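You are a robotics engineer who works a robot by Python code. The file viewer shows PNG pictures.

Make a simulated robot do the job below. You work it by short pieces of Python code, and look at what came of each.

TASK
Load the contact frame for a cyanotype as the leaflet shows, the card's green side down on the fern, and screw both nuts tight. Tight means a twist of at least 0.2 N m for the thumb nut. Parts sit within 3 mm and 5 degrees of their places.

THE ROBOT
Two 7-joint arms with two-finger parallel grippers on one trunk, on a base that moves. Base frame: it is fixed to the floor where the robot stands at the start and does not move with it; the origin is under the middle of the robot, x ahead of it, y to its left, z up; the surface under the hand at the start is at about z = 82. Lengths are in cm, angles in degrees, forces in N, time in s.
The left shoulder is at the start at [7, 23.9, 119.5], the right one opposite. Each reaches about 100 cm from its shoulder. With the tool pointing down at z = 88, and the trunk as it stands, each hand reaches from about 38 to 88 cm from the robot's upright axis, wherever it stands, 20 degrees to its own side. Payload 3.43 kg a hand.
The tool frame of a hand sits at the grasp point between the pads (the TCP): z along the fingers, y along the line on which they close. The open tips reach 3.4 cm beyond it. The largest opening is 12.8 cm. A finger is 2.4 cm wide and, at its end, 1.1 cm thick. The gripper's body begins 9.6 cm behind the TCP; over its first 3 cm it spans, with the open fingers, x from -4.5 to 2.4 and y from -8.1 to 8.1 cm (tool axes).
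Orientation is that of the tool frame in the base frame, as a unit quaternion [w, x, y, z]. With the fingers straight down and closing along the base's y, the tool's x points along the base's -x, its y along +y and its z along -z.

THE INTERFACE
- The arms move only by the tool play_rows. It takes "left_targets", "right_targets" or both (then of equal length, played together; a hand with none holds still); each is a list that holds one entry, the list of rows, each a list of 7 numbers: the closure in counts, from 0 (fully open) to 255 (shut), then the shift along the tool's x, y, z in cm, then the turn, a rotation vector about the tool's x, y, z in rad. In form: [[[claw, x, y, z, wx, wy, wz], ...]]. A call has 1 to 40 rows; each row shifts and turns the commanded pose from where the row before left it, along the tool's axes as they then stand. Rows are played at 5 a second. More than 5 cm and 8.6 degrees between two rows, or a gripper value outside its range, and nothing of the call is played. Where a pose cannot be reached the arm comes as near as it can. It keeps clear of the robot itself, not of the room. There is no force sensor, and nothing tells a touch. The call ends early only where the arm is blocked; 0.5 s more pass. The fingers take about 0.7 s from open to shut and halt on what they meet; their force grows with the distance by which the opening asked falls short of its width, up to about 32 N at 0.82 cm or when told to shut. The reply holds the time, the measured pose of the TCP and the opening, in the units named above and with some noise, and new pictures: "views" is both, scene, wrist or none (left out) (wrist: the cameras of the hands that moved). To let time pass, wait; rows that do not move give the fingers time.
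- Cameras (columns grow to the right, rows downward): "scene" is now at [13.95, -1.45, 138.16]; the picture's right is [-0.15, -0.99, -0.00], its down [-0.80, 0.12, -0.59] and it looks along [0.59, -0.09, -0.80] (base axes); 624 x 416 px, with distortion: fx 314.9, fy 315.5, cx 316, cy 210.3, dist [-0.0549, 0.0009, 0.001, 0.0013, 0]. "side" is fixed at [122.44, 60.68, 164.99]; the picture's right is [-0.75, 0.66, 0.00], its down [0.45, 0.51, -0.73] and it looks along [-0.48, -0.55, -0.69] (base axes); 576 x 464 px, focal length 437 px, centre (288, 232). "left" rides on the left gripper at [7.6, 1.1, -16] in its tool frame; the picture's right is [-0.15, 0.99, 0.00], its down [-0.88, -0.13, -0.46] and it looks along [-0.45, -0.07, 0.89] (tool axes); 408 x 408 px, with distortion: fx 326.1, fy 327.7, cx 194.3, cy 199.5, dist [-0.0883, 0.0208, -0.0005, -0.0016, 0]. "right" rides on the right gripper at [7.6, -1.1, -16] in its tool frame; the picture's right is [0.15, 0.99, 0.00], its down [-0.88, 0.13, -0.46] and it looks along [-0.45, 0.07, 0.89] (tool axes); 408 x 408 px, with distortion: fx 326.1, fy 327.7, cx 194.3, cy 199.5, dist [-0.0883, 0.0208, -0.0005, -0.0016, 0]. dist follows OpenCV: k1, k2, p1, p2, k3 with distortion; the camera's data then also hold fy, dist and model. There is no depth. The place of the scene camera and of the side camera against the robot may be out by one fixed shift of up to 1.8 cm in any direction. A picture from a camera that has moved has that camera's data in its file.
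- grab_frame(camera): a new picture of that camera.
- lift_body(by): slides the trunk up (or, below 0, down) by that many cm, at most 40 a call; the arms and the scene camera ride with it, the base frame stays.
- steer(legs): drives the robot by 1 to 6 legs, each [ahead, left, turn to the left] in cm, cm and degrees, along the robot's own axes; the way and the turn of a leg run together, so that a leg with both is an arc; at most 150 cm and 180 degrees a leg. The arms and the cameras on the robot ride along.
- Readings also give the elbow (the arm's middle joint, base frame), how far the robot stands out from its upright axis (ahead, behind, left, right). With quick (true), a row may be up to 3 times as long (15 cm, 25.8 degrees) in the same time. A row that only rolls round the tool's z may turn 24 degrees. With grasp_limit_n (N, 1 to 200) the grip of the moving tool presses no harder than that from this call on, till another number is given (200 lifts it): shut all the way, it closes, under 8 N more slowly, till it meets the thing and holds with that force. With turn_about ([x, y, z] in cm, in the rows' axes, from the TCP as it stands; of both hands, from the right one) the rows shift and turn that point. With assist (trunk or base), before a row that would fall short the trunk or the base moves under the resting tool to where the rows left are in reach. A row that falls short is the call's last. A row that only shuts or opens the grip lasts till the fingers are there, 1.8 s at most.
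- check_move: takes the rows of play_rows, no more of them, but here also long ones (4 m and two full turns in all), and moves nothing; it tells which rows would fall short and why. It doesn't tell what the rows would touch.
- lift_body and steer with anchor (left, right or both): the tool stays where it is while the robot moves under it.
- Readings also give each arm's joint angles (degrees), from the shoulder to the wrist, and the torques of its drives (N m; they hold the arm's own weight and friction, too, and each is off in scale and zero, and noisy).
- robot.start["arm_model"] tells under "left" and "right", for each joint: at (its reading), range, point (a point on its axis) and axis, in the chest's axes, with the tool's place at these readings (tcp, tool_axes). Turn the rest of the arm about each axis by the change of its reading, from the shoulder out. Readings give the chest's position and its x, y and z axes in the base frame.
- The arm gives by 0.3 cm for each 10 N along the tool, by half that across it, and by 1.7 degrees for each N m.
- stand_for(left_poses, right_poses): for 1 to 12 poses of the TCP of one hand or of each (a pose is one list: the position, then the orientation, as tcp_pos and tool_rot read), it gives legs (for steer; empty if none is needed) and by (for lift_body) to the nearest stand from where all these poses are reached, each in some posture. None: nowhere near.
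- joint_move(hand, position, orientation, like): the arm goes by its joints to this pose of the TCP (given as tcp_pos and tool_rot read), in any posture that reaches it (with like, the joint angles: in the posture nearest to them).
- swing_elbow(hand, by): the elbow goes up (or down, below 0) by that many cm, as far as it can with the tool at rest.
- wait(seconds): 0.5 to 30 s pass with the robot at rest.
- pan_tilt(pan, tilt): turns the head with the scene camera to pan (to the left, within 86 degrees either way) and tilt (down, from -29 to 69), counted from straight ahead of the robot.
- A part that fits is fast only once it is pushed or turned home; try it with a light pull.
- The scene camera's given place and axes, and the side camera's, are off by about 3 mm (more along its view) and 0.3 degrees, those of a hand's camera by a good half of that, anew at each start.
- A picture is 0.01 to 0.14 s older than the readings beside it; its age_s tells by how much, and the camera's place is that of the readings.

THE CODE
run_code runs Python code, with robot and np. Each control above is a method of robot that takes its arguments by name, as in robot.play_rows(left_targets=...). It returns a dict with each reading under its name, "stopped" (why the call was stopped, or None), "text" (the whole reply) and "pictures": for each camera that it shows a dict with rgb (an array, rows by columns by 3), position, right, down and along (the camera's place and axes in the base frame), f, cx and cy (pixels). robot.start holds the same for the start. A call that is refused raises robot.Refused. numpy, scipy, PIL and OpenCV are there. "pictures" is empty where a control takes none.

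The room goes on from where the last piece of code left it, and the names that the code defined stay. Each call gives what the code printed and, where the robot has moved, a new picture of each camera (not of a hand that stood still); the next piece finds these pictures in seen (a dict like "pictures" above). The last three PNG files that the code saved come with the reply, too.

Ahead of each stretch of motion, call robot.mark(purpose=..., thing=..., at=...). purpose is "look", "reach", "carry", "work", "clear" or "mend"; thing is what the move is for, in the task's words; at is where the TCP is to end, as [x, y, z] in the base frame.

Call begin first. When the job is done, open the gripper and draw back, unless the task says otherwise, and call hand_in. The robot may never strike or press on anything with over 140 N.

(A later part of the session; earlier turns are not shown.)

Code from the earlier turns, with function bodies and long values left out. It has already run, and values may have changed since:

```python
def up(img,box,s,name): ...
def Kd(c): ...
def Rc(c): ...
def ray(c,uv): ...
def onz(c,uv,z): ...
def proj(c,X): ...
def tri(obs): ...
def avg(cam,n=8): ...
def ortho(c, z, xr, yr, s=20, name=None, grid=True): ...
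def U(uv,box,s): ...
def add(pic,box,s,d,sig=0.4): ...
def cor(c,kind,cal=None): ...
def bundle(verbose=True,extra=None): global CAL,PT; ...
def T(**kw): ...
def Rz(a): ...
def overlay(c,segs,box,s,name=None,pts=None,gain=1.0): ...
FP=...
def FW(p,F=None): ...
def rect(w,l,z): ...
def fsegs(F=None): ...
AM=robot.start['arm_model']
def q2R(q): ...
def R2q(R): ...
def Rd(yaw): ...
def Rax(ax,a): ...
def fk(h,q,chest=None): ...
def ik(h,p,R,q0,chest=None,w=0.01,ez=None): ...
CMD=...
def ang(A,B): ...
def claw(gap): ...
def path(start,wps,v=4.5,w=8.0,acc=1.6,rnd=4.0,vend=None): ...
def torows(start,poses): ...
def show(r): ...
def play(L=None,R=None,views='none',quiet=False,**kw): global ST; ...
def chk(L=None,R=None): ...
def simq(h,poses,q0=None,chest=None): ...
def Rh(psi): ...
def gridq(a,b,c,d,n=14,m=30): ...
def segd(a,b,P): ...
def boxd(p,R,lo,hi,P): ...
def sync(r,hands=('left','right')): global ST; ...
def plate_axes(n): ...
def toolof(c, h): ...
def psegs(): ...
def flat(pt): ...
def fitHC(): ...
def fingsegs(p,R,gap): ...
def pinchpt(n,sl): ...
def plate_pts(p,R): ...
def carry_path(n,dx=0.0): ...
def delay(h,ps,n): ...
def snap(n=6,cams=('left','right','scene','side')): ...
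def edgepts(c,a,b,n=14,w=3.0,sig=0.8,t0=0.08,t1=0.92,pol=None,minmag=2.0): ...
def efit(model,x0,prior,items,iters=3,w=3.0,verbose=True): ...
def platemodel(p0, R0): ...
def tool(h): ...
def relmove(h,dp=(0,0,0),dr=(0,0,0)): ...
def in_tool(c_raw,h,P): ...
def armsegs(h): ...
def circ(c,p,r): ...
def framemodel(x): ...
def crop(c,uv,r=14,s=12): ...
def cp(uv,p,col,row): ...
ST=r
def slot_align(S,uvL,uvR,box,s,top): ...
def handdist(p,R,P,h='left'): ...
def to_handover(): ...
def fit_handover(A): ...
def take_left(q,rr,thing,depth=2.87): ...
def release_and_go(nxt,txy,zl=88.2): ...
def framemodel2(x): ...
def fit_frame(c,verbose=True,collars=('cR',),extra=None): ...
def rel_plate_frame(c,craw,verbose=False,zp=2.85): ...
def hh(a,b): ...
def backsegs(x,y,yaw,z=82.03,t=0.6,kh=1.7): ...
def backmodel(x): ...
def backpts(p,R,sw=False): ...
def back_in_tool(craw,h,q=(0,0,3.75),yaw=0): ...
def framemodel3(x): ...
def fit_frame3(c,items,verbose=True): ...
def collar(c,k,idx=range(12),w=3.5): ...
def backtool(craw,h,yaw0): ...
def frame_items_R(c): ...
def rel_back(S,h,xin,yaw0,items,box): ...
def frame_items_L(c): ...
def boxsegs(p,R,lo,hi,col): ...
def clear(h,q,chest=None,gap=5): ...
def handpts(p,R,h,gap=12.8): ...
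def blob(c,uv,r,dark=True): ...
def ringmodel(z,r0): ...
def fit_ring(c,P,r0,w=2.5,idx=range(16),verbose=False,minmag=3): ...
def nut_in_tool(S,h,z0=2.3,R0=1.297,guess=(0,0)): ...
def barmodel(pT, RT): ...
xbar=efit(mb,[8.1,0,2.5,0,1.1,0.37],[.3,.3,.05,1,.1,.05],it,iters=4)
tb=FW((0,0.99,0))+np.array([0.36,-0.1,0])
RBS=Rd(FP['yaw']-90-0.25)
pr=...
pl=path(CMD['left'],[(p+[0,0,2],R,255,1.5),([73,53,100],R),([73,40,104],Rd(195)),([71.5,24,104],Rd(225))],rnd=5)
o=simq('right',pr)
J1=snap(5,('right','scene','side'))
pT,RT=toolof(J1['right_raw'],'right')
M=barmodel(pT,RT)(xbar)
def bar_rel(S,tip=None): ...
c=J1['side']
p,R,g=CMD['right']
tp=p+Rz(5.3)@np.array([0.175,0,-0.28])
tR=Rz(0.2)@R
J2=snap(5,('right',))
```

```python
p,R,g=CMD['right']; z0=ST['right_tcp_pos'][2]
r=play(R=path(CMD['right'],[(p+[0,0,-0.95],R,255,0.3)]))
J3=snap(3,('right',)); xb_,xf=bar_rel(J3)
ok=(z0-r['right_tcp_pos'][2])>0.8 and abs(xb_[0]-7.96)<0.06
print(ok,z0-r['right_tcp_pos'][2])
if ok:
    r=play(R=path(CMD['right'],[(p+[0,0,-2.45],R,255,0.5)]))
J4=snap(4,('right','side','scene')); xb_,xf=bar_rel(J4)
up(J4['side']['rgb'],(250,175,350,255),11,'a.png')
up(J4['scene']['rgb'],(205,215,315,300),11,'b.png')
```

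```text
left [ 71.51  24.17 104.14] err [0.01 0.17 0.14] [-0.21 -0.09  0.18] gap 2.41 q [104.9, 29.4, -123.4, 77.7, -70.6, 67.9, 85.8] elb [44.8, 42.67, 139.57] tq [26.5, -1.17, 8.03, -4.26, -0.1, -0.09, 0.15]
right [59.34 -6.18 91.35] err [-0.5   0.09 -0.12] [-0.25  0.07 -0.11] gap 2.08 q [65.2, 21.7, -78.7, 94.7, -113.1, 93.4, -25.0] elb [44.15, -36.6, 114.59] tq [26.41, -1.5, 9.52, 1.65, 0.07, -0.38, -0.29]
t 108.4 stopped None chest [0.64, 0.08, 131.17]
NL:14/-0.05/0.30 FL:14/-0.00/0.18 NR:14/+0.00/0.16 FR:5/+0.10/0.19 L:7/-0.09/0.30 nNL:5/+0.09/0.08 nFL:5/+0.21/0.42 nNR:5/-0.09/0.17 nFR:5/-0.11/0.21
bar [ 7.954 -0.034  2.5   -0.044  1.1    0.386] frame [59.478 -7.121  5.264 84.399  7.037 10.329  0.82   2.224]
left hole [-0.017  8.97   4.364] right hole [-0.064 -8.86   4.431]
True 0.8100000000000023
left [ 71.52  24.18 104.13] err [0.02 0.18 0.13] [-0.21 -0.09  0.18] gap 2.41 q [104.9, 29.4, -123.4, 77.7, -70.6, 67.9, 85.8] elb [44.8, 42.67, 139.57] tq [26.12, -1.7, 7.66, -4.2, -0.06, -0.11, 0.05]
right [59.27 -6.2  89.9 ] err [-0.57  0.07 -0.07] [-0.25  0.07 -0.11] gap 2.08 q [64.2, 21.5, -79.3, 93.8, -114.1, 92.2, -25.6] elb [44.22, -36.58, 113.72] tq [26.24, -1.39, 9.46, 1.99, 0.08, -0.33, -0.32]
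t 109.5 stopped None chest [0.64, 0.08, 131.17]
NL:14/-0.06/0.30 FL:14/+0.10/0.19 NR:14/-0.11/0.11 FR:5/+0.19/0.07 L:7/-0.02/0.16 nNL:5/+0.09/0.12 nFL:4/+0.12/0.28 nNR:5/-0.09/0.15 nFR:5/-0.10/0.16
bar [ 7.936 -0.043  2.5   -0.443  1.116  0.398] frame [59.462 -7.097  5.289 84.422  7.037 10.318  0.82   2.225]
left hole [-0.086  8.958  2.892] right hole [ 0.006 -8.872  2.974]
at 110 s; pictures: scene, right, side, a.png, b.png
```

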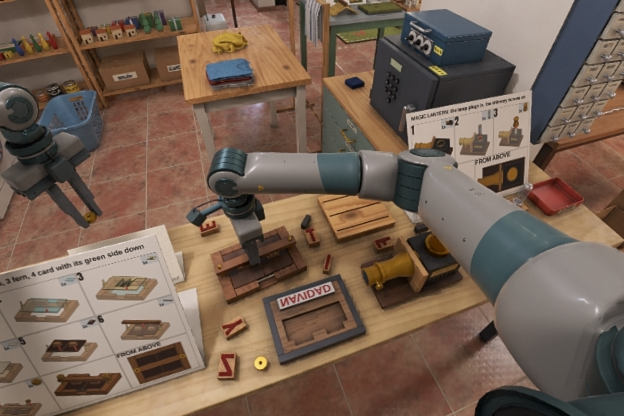

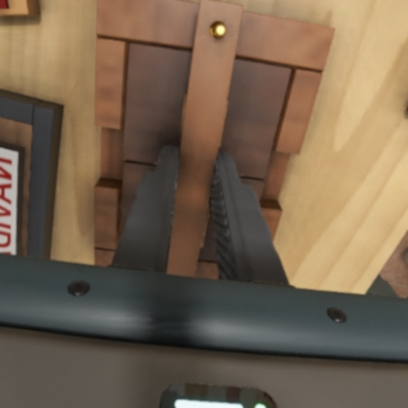

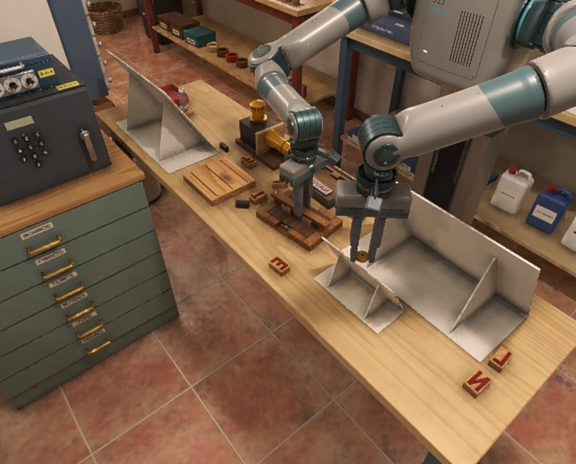

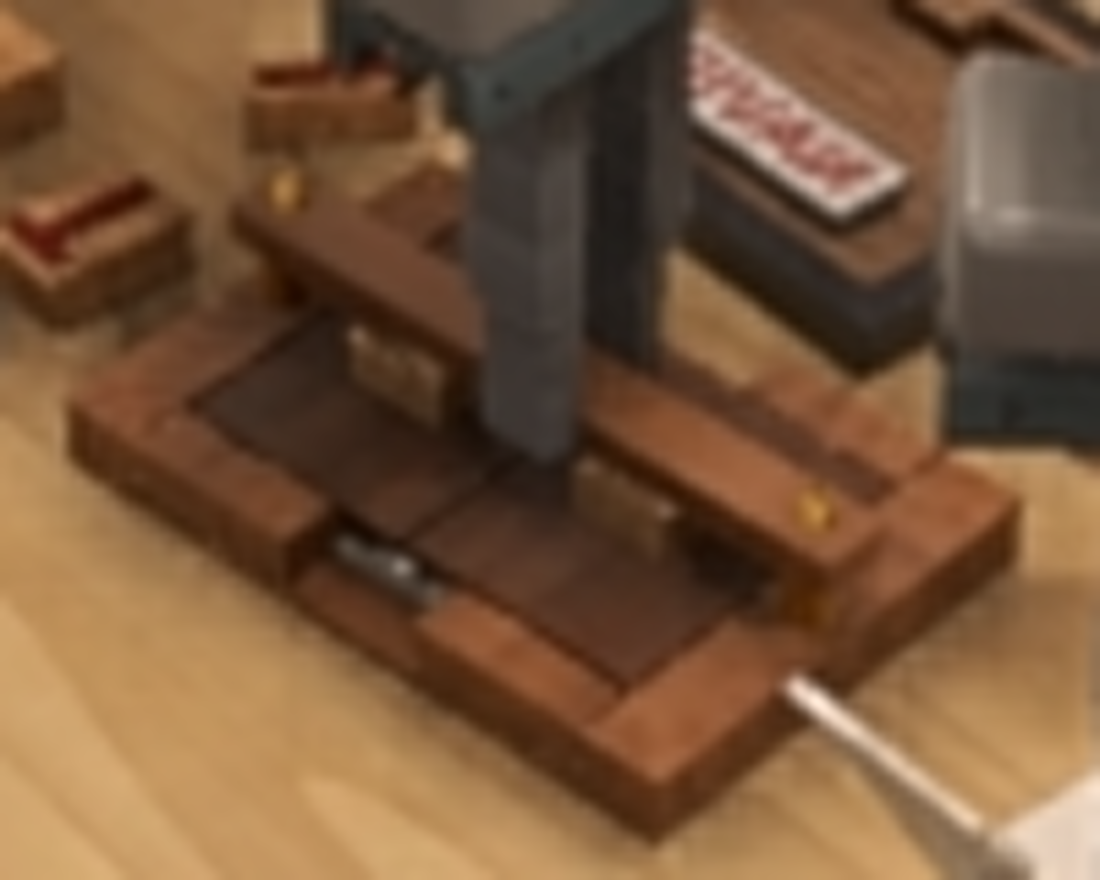

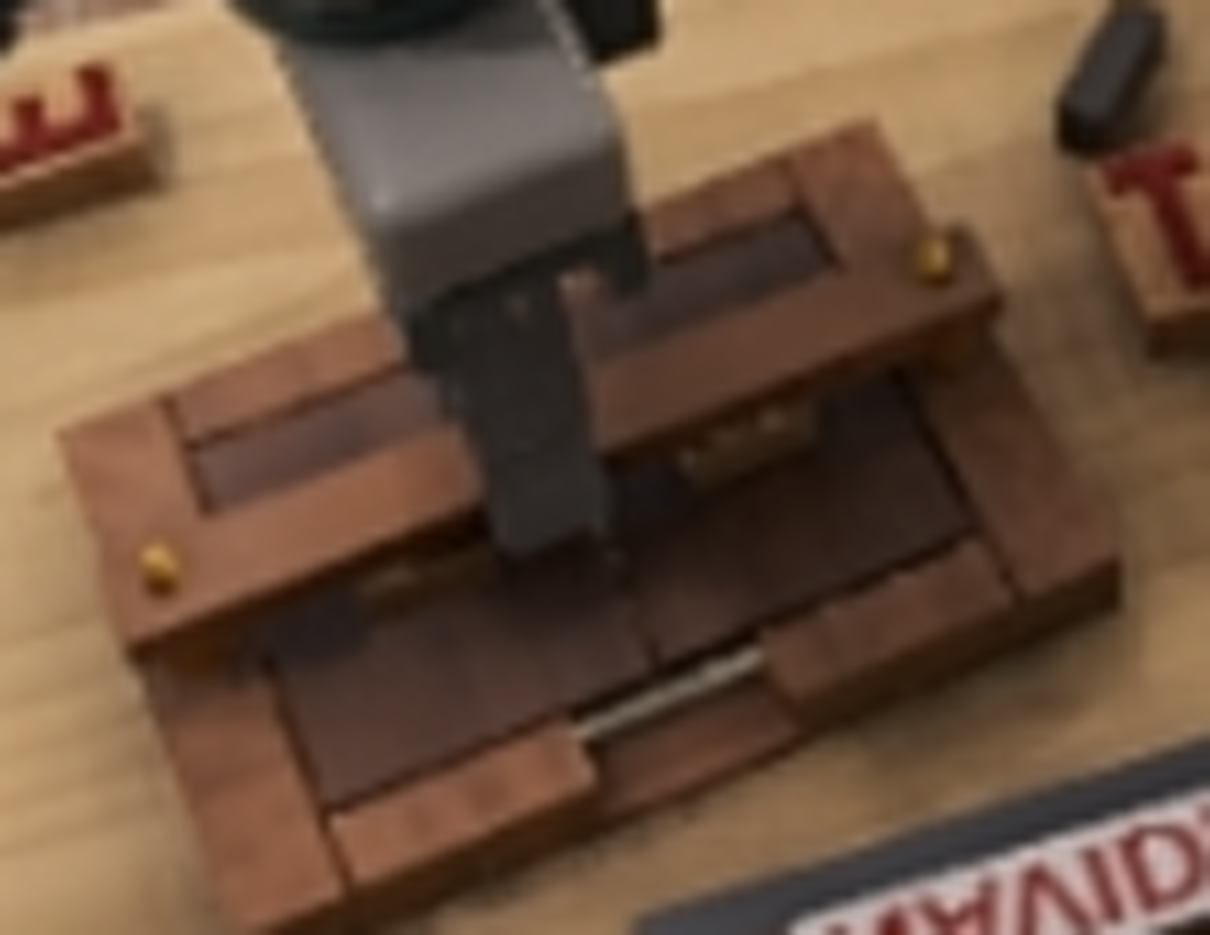

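```python
FP.update(x=59.42,y=-7.15,yaw=5.27)
SLp=FW((0,8.92,0)); SRp=FW((0,-8.92,0)); print(SLp,SRp)
p,R,g=CMD['right']; p=p+[0.03,0,-0.22]
pr0=[(p,R,255),(p,R,255),(p,R,claw(3.6))]
N1=PT['nut1']; RN1=Rd(-88)
pr=path((p,R,claw(3.6)),[(p+[0,0,2.5],R,claw(3.6),1.5),(p+[-2,0,7],R),([N1[0]+1,N1[1],95],RN1,claw(4.3)),([N1[0]+0.3,N1[1],90],RN1)],rnd=3)
RL0=Rd(250)
pl=delay('left',path(CMD['left'],[([64,5,103],Rd(245)),([SLp[0],SLp[1],97],RL0),([SLp[0],SLp[1],95],RL0),([SLp[0],SLp[1],92.6],RL0,255,1.2)],v=3.5,rnd=4),5)
n=max(len(pl),len(pr)); pad=lambda a:a+[a[-1]]*(n-len(a))
print([hh(a,b) for a,b in zip(pad(pl),pad(pr))])
o=simq('left',pl[4:]); print([clear('left',x[0],gap=2.5) for x in o],o[-1][0].round(0),o[-1][2][3].round(0))
o=simq('right',pr+[(np.array([N1[0],N1[1],85.6]),RN1,0)]); print([clear('right',x[0])[0] for x in o],o[-1][0].round(0),o[-1][2][3].round(0))
rc=chk(L=pl,R=pr+[(np.array([N1[0],N1[1],85.6]),RN1,0)])
```

```text
[58.60070501  1.73229451  0.        ] [ 60.23929499 -16.03229451   0.        ]
[19.1, 18.9, 19.2, 20.4, 22.5, 23.9, 24.3, 23.6, 23.0, 21.2, 19.0, 16.3, 13.4, 10.4, 8.5, 8.4, 8.4, 8.5]
[(5.1, 'small', 'fing'), (5.0, 'small', 'fing'), (4.9, 'small', 'fing'), (4.8, 'small', 'fing'), (4.6, 'small', 'fing'), (4.4, 'small', 'fing'), (5.2, 'small', 'fing'), (4.6, 'leaflet', 'body'), (2.7, 'leaflet', 'body'), (1.7, 'leaflet', 'body'), (2.6, 'leaflet', 'body'), (2.6, 'leaflet', 'body'), (2.6, 'leaflet', 'body'), (2.6, 'leaflet', 'body')] [ 100.    7. -130.   92.  -79.   52.  147.] [ 50.  27. 137.]
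[5.5, 5.5, 5.4, 5.7, 5.2, 7.4, 9.2, 8.9, 7.9, 6.8, 6.3, 4.8] [  52.   19.  -89.  123. -127.   99.    9.] [ 40. -35. 106.]
every row is in reach
at 110 s; pictures: scene, side
```

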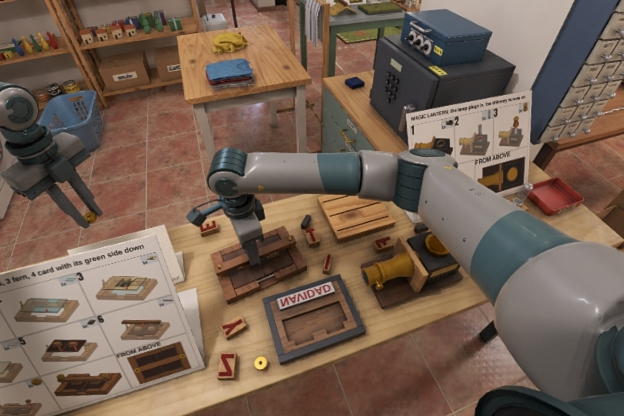

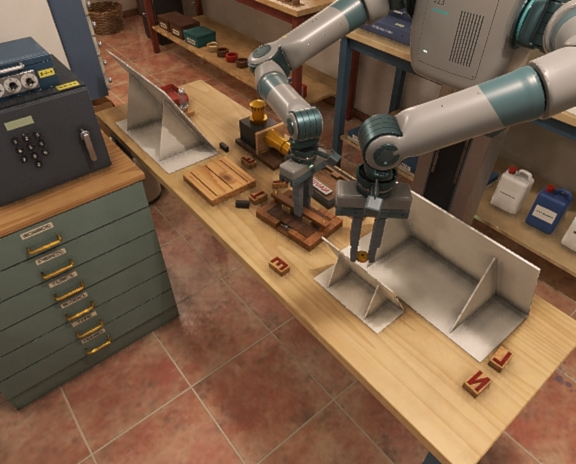

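```python
pl=delay('left',path(CMD['left'],[([66,3,103],Rd(245)),([SLp[0]+0.4,SLp[1]-0.8,96.5],RL0),([SLp[0],SLp[1],94],RL0),([SLp[0],SLp[1],92.6],RL0,255,1.0)],v=3.5,rnd=4),5)
n=max(len(pl),len(pr)); pad=lambda a:a+[a[-1]]*(n-len(a))
o=simq('left',pl[4:]); cl=[clear('left',x[0],gap=2.5)[0] for x in o]; hd=[hh(a,b) for a,b in zip(pad(pl),pad(pr))]; print(cl,hd)
if min(cl)>2.2 and min(hd)>4:
    robot.mark(purpose="carry", thing="bar", at=pr0[0][0].tolist())
    r=play(R=pr0,quiet=True)
    robot.mark(purpose="carry", thing="far nut", at=[SLp[0],SLp[1],92.0])
    r=play(L=pl,R=pr)
    print(clear('right',r['right_joint angles']),clear('left',r['left_joint angles'],gap=2.5))
    K1=snap(5)
    overlay(K1['left'],fsegs(),(0,0,408,290),3.2,'a.png',pts=[FW((0,8.92,88.3)),FW((0,-8.92,88.3))],gain=1.5)
    up(K1['side']['rgb'],(250,175,350,255),11,'b.png')
    up(K1['right']['rgb'],(130,80,270,210),7,'c.png')
```

```text
[5.1, 5.1, 4.9, 4.8, 4.6, 4.5, 5.3, 6.6, 5.0, 2.9, 3.2, 2.7, 2.6, 2.6] [19.1, 18.9, 19.2, 20.4, 22.5, 23.9, 24.4, 23.9, 23.7, 22.0, 20.1, 17.9, 15.3, 12.2, 9.3, 8.5, 8.4, 8.5]
left [58.78  1.66 92.55] err [ 0.18 -0.07 -0.05] [-0.16  0.03  0.05] gap 2.41 q [100.4, 7.7, -130.2, 93.1, -79.6, 51.0, 148.2] elb [49.64, 27.02, 136.83] tq [26.02, 0.84, 6.49, -2.51, -0.04, 0.0, -0.17]
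right [36.11 -1.23 89.72] err [-0.33 -0.03 -0.28] [-0.17  0.32  0.27] gap 4.28 q [60.9, 17.9, -92.8, 127.2, -119.2, 97.5, 15.8] elb [43.43, -34.05, 111.05] tq [20.06, -3.26, 8.0, 2.04, 0.09, -0.33, -0.36]
t 115.4 stopped None chest [0.58, -0.06, 131.32]
(9.0, 'lantern', 'upper') (2.5, 'leaflet', 'body')
at 115 s; pictures: scene, right, left, side, a.png, b.png, c.png
```

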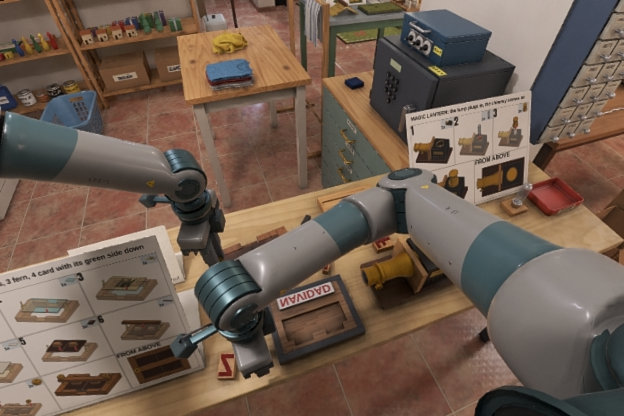

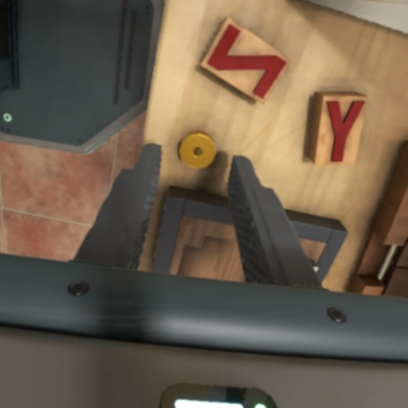

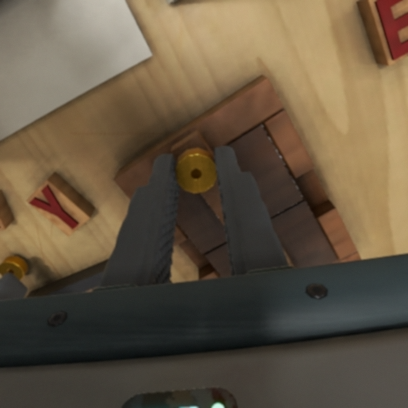

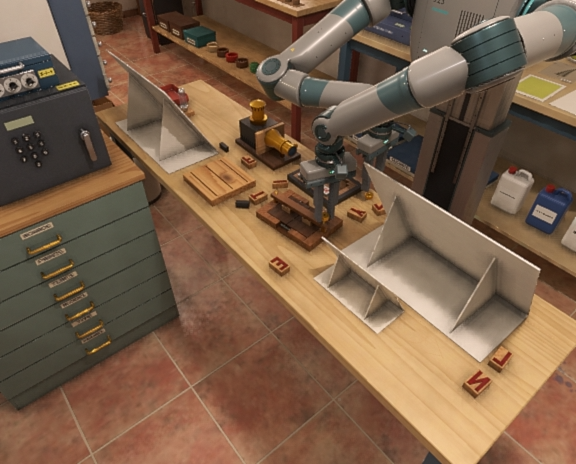

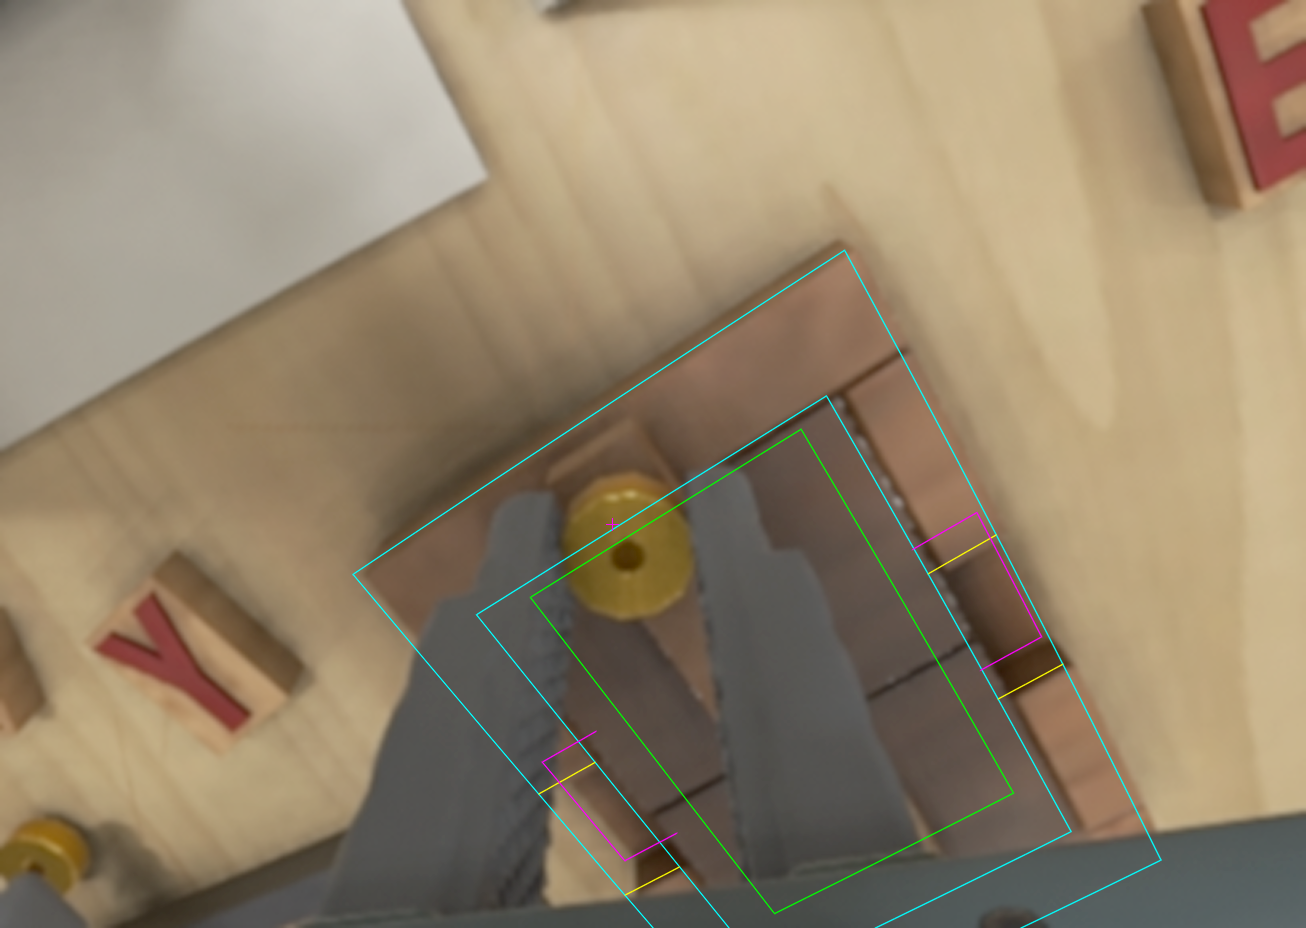

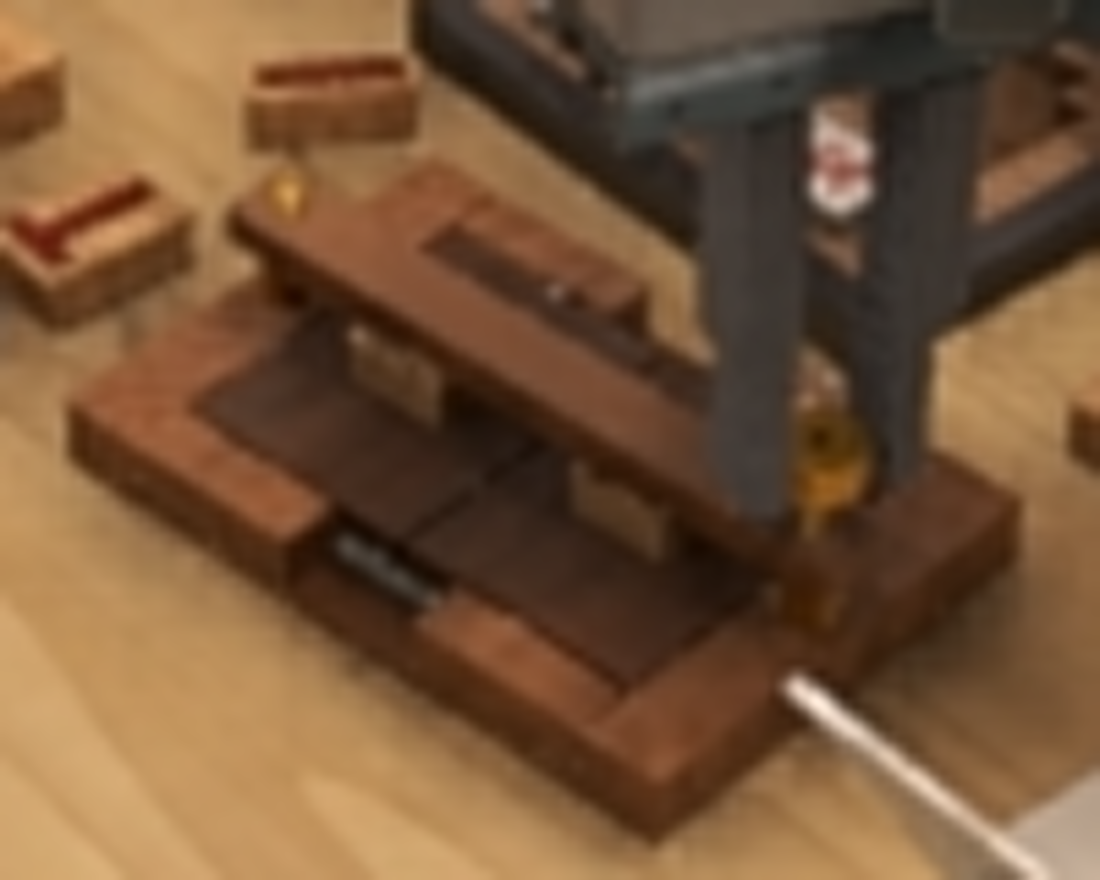

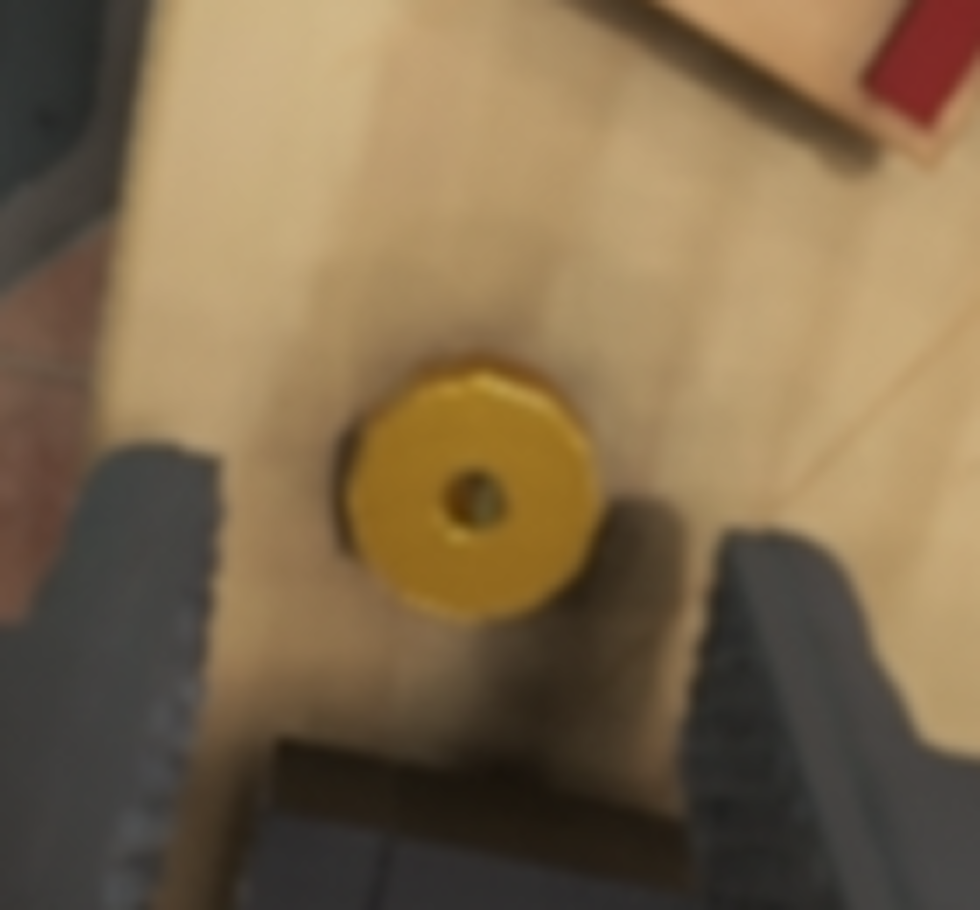

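```python
def framemodel4(x):
    d=framemodel3(x); F=dict(FP,x=x[0],y=x[1],yaw=x[2]); z=x[3]; ow,ol=x[4],x[5]
    d['Lb']=(FW((-ow,ol,z-2.4),F),FW((ow,ol,z-2.4),F)); d['Rb']=(FW((-ow,-ol,z-2.4),F),FW((ow,-ol,z-2.4),F))
    return d
def fit_frame4(c,items,x0=None,verbose=True,zs=.15):
    return efit(framemodel4,list(x0 if x0 is not None else [FP['x'],FP['y'],FP['yaw'],84.5])+[7.04,10.27,0.82,2.21],[.5,.5,1,zs,.01,.03,.03,.02],items,verbose=verbose,iters=4)
c=K1['left']
it=[(c,'FL',dict(w=2.5)),(c,'FR',dict(t0=.55,w=2.5,n=8)),(c,'NL',dict(t0=.02,t1=.22,n=5,w=2.5)),(c,'Lb',dict(t0=.62,t1=.95,n=8,w=2)),(c,'Lb',dict(t0=.08,t1=.4,n=6,w=2)),(c,'nFL',dict(n=5,t0=.2,t1=.85,w=2)),(c,'nFR',dict(n=5,t0=.2,t1=.85,w=2))]
xf=fit_frame4(c,it,[59.6,-7.17,5.27,84.5]); print(xf.round(3))
F=dict(FP,x=xf[0],y=xf[1],yaw=xf[2]); pT,RT=toolof(K1['left_raw'],'left')
tip=FW((0,8.92,xf[3]+3.87),F); print('tip in tool',((tip-pT)@RT).round(3))
qn,xn=nut_in_tool(K1,'left',2.5,guess=(-.04,.02))
barS=[(FW(a,F),FW(b,F),(255,0,0)) for a,b in rect(1.1,10.2,xf[3]+2.7)]
overlay(c,list(framemodel4(xf).values())+barS,(100,60,380,290),5,'a.png',pts=[tip],gain=1.7)
qr,xr=nut_in_tool(K1,'right',6.6,guess=(0.0,0.0))
print(toolof(K1['right_raw'],'right')[0])
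```

```text
FL:13/+0.10/0.33 FR:8/+0.04/0.14 NL:5/+0.00/0.05 Lb:8/-0.04/0.10 nFL:5/+0.10/0.12 nFR:5/+0.01/0.12
[59.693 -7.279  5.325 84.515  7.043 10.254  0.82   2.21 ]
tip in tool [-0.041  0.002  4.216]
at z0 [-0.029  0.015  1.279  0.305] by size [-0.136  0.     2.761]
at z0 [0.009 0.175 1.288 0.306] by size [-0.042  0.185  6.751]
[36.02365945 -1.22871574 89.82515739]
at 115 s; pictures: a.png
```

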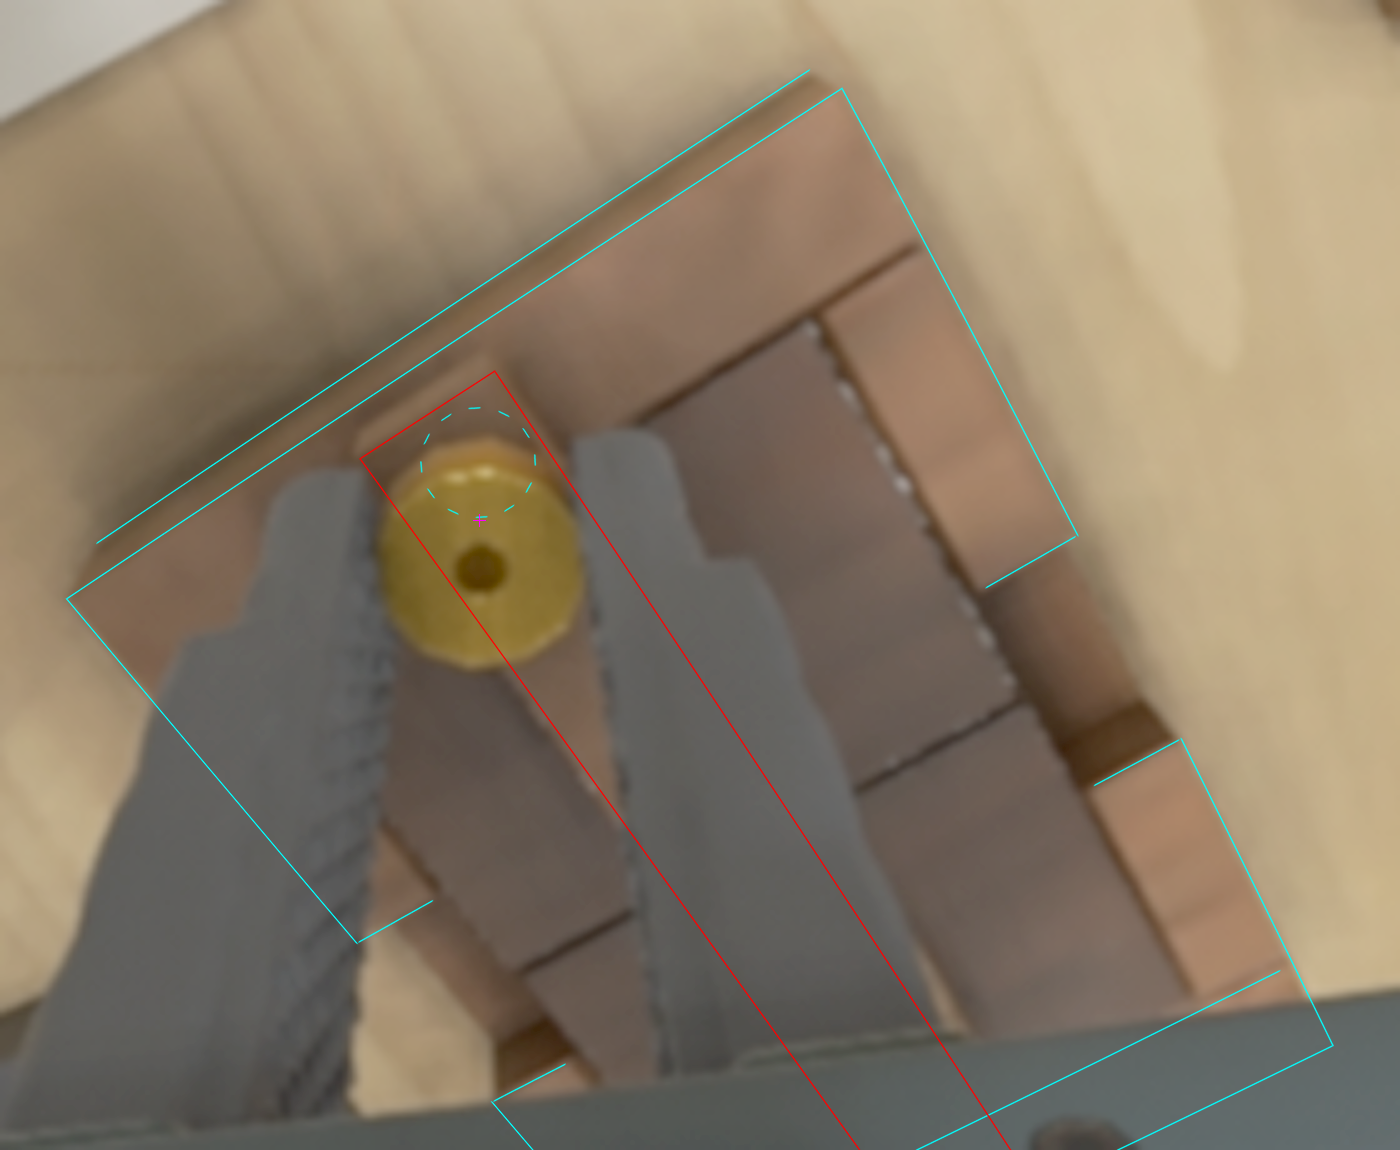

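```python
p,R,g=CMD['left']; zL0=ST['left_tcp_pos'][2]
pl=path(CMD['left'],[(p+[0,0,-0.75],R,255,0.15)])
tp,tR=relmove('right',(-0.01,0.18,4.15))
pr=path(CMD['right'],[(tp,tR,claw(3.6),1.3)])
robot.mark(purpose="work", thing="far nut on the left stud", at=(p+[0,0,-0.75]).tolist())
r=play(L=pl,R=pr,quiet=True)
robot.mark(purpose="reach", thing="near nut", at=tp.tolist())
r=play(R=[(tp,tR,255)],grasp_limit_n=20)
K2=snap(4,('left','right','side'))
def left_frame_items(c): return [(c,'FL',dict(w=2.5)),(c,'FR',dict(t0=.55,w=2.5,n=8)),(c,'NL',dict(t0=.02,t1=.22,n=5,w=2.5)),(c,'Lb',dict(t0=.62,t1=.95,n=8,w=2)),(c,'nFL',dict(n=5,t0=.2,t1=.85,w=2)),(c,'nFR',dict(n=5,t0=.2,t1=.85,w=2))]
c=K2['left']; xf=fit_frame4(c,left_frame_items(c),[59.65,-7.2,5.3,84.5]); print(xf.round(3))
F=dict(FP,x=xf[0],y=xf[1],yaw=xf[2]); pT,RT=toolof(K2['left_raw'],'left')
tip=FW((0,8.92,xf[3]+3.87),F); print('tip in tool',((tip-pT)@RT).round(3))
nut_in_tool(K2,'left',2.5,guess=(-.04,.02)); nut_in_tool(K2,'right',2.5)
up(K2['side']['rgb'],(290,190,350,245),16,'a.png')
overlay(c,[],(140,110,260,230),8,'b.png',gain=1.6)
overlay(K2['right'],[],(140,110,260,230),8,'c.png',gain=1.3);
```

```text
left [58.53  1.65 91.93] err [-0.07 -0.08  0.08] [-0.38 -0.26  0.05] gap 2.41 q [100.0, 7.7, -130.5, 93.3, -80.4, 50.4, 148.7] elb [49.44, 27.15, 136.26] tq [24.5, 1.08, 5.74, -1.49, 0.27, 0.6, 0.11]
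right [36.16 -1.33 85.65] err [-0.46 -0.12 -0.2 ] [-0.16  0.16  0.27] gap 2.48 q [57.9, 18.3, -95.6, 123.4, -124.0, 94.3, 13.3] elb [42.0, -34.39, 109.02] tq [20.6, -3.33, 7.86, 3.21, 0.07, -0.21, -0.31]
t 117.8 stopped None chest [0.6, -0.1, 131.32]
FL:13/+0.11/0.54 FR:8/+0.05/0.18 NL:5/-0.00/0.07 Lb:8/-0.00/0.08 nFL:5/+0.03/0.37 nFR:5/-0.01/0.07
[59.653 -7.279  5.259 84.5    7.042 10.26   0.82   2.211]
tip in tool [-0.046  0.129  3.618]
at z0 [-0.032  0.013  1.276  0.303] by size [-0.159 -0.004  2.807]
at z0 [-0.164 -0.002  1.296  0.305] by size [-0.167 -0.002  2.508]
at 118 s; pictures: scene, right, left, side, a.png, b.png, c.png
```

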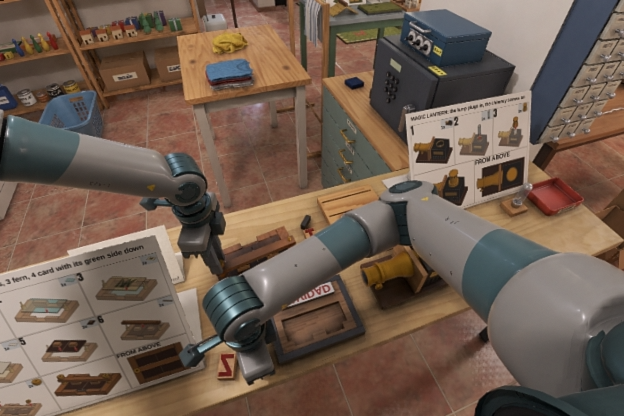

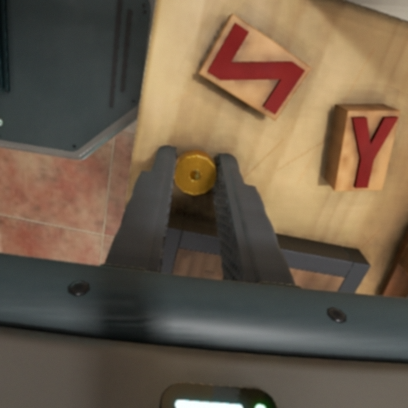

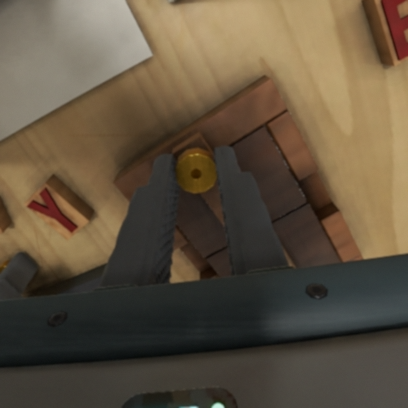

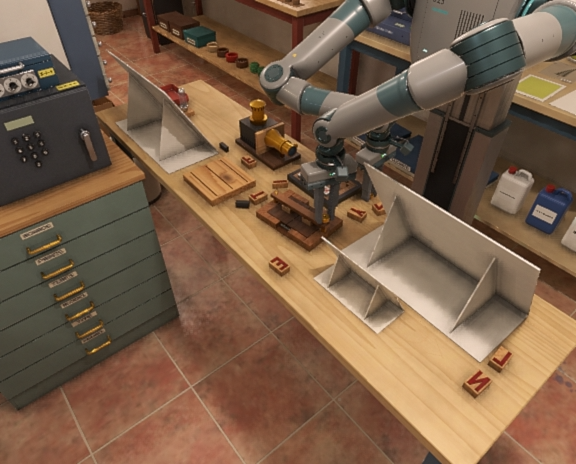

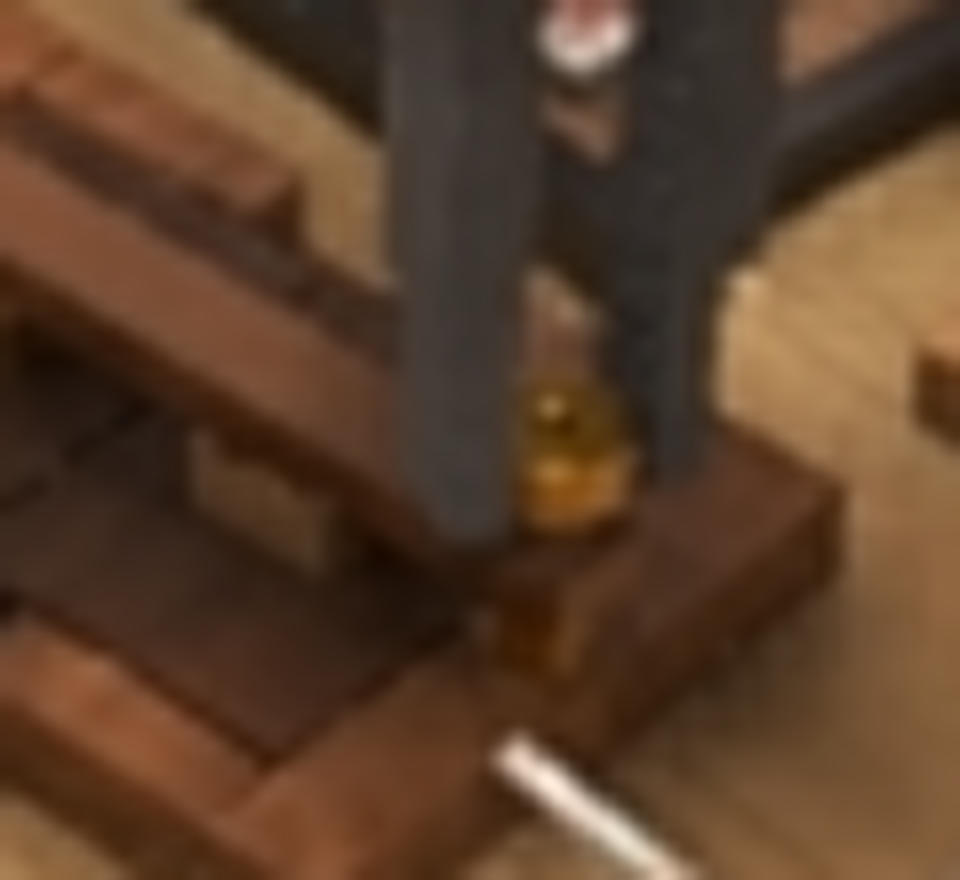

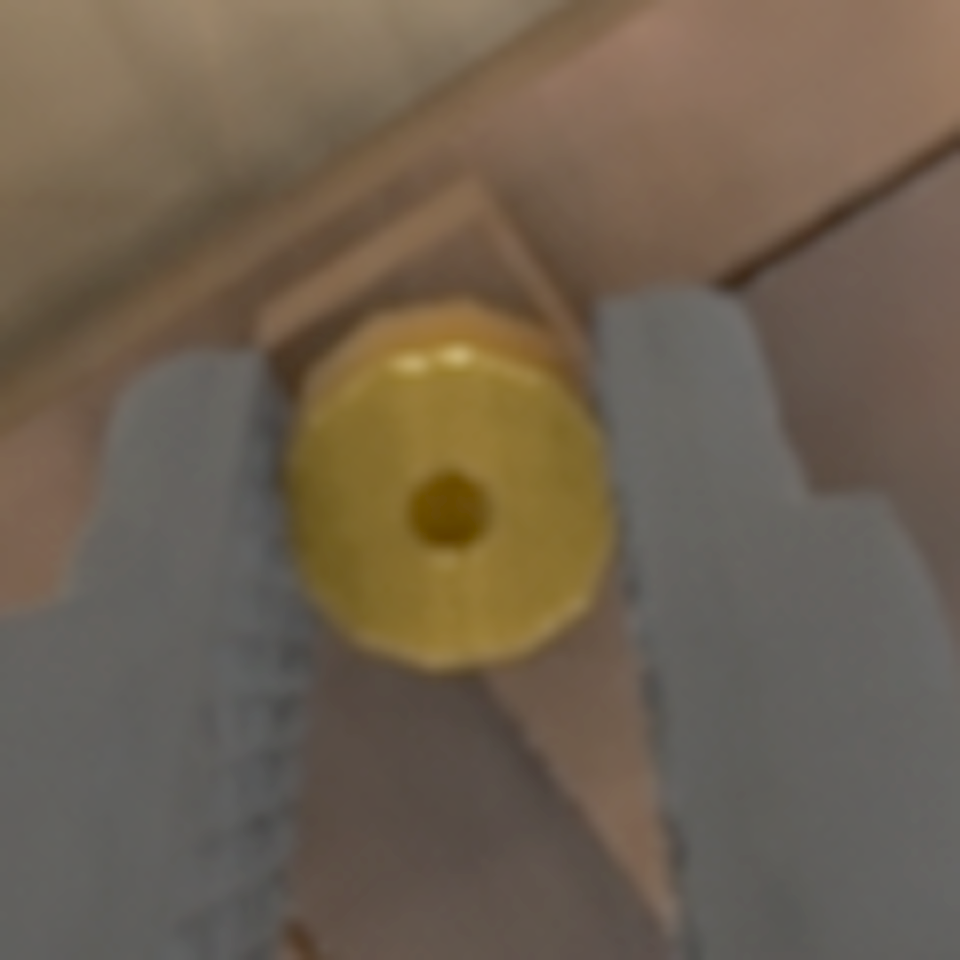

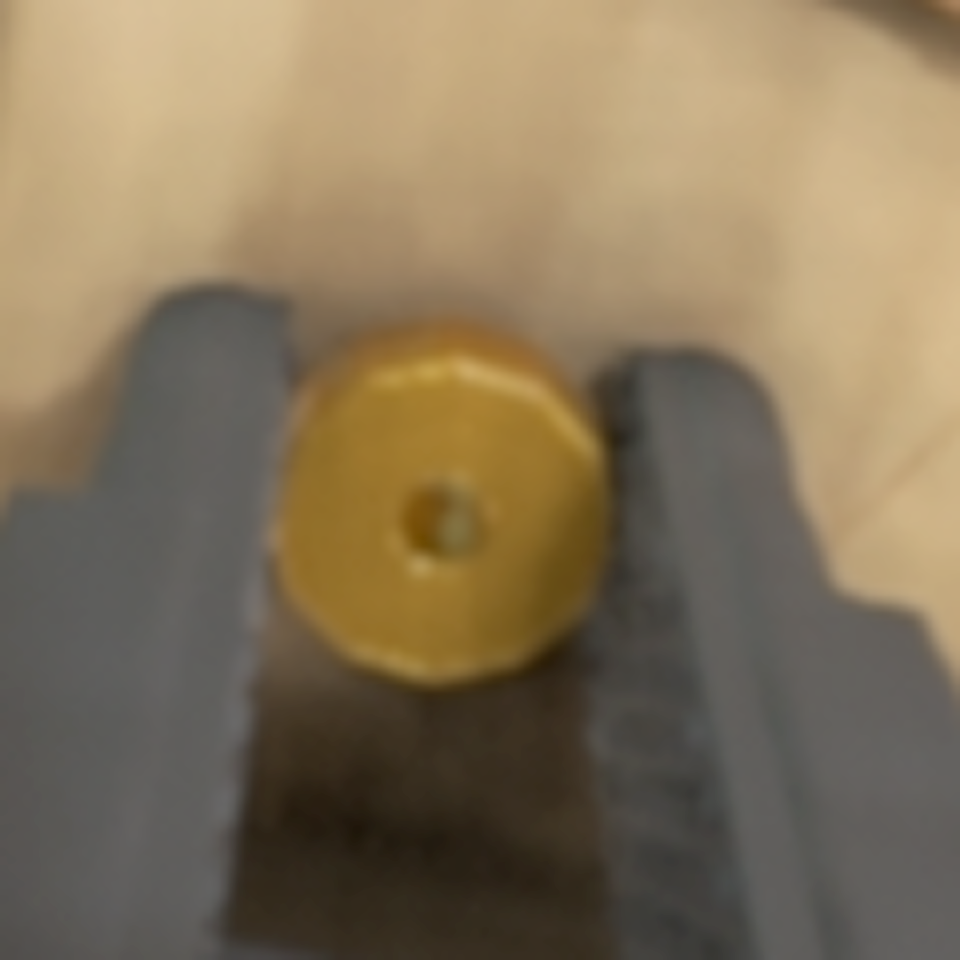

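```python
def axes_world(h,q):
    m=AM[h]; R=np.eye(3); out=[]
    for i in range(7):
        a=np.array(m['axis'][i]); out.append(R@a); R=R@Rax(a,q[i]-m['at'][i])
    return np.array(out)@np.array(ST['chest axes'])
def jac_force(h,q,d=3.5):
    p,R,J=fk(h,q); A=axes_world(h,q); pt=p+R[:,2]*d
    return np.array([np.cross(A[i],(pt-J[i])/100) for i in range(7)]),A
q=np.array(ST['left_joint angles']); Jv,A=jac_force('left',q)
print(Jv.round(3))
tq0=np.array([26.02,0.84,6.49,-2.51,-0.04,0.0]); tq=np.array(ST['left_joint torques'][:6])
W=np.diag(1/np.array([1.2,1.2,0.9,0.7,0.1,0.1]))
print('F on tool',np.linalg.lstsq(W@Jv[:6],-W@(tq-tq0),rcond=None)[0].round(1))
q2=np.array([86.0,6.6,-115.6,85.0,-92.2,63.4,-95.2]); J2_,_=jac_force('left',q2)
print('back2 case',np.linalg.lstsq(W@J2_[:6],-W@(np.array([24.73,0.69,6.99,-1.91,-0.07,0.59])-np.array([25.3,0.2,8.2,-1.4,0,0])),rcond=None)[0].round(1))
# image shift of the frame between the two left pictures, in tool axes
for S in (K1,K2):
    c=S['left']; xf=fit_frame4(c,left_frame_items(c),[59.65,-7.25,5.3,84.5],verbose=False); F=dict(FP,x=xf[0],y=xf[1],yaw=xf[2]); pT,RT=toolof(S['left_raw'],'left')
    print(((FW((0,8.92,xf[3]+3.87),F)-pT)@RT).round(3),RT[:,2].round(4))
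print(RT)
```

```text
[[ 0.426  0.     0.512]
 [ 0.219  0.431  0.038]
 [ 0.019 -0.503  0.286]
 [-0.503 -0.045 -0.068]
 [-0.205 -0.041 -0.001]
 [-0.053  0.266 -0.002]
 [-0.     0.    -0.   ]]
F on tool [ 1.9 -1.8  0.7]
back2 case [ 0.1 -2.2  0.9]
[-0.042  0.003  4.217] [ 0.003  -0.0024 -1.    ]
[-0.044  0.129  3.616] [ 0.0053 -0.0059 -1.    ]
[[ 0.34177459  0.9397671   0.00528538]
 [ 0.93977457 -0.34174421 -0.00588633]
 [-0.00372553  0.00697886 -0.99996871]]
at 118 s; pictures: none, as the robot has not moved
```

```python
tp,tR=relmove('left',(-0.03,0.12,0.2))
robot.mark(purpose="work", thing="far nut on the left stud", at=tp.tolist())
r=play(L=path(CMD['left'],[(tp,tR,255,0.1)]))
K3=snap(4,('left',))
def left_state(S):
    c=S['left']; xf=fit_frame4(c,left_frame_items(c),[59.65,-7.25,5.3,84.5],verbose=False); F=dict(FP,x=xf[0],y=xf[1],yaw=xf[2]); pT,RT=toolof(S['left_raw'],'left')
    print('frame',xf[:4].round(2),'tip in tool',((FW((0,8.92,xf[3]+3.87),F)-pT)@RT).round(3))
left_state(K3); nut_in_tool(K3,'left',2.5,guess=(-.04,.02))
def force(h,tq0):
    Jv,A=jac_force(h,np.array(ST[h+'_joint angles'])); W=np.diag(1/np.array([1.2,1.2,0.9,0.7,0.1,0.1]))
    return np.linalg.lstsq(W@Jv[:6],-W@(np.array(ST[h+'_joint torques'][:6])-tq0),rcond=None)[0].round(1)
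TQL=tq0; print(force('left',TQL))
```

```text
left [58.65  1.81 91.78] err [-0.05  0.15  0.13] [-0.19 -0.13  0.21] gap 2.4 q [98.3, 8.9, -127.8, 93.0, -82.2, 53.2, 148.9] elb [49.56, 27.95, 135.12] tq [25.35, 2.27, 6.58, -3.99, -0.35, 0.06, -0.08]
right [36.12 -1.3  85.66] err [-0.5  -0.09 -0.19] [-0.24  0.08  0.27] gap 2.48 q [58.1, 18.2, -95.4, 123.8, -123.7, 94.6, 13.5] elb [42.23, -34.51, 108.32] tq [20.67, -3.43, 8.43, 3.26, 0.23, -0.19, -0.28]
t 118.9 stopped None chest [0.57, 0.06, 130.98]
frame [59.56 -7.37  5.49 84.54] tip in tool [-0.059  0.083  3.287]
at z0 [-0.094  0.012  1.277  0.304] by size [-0.217 -0.004  2.795]
[-1.5 -0.5  0.9]
at 119 s; pictures: scene, left, side
```

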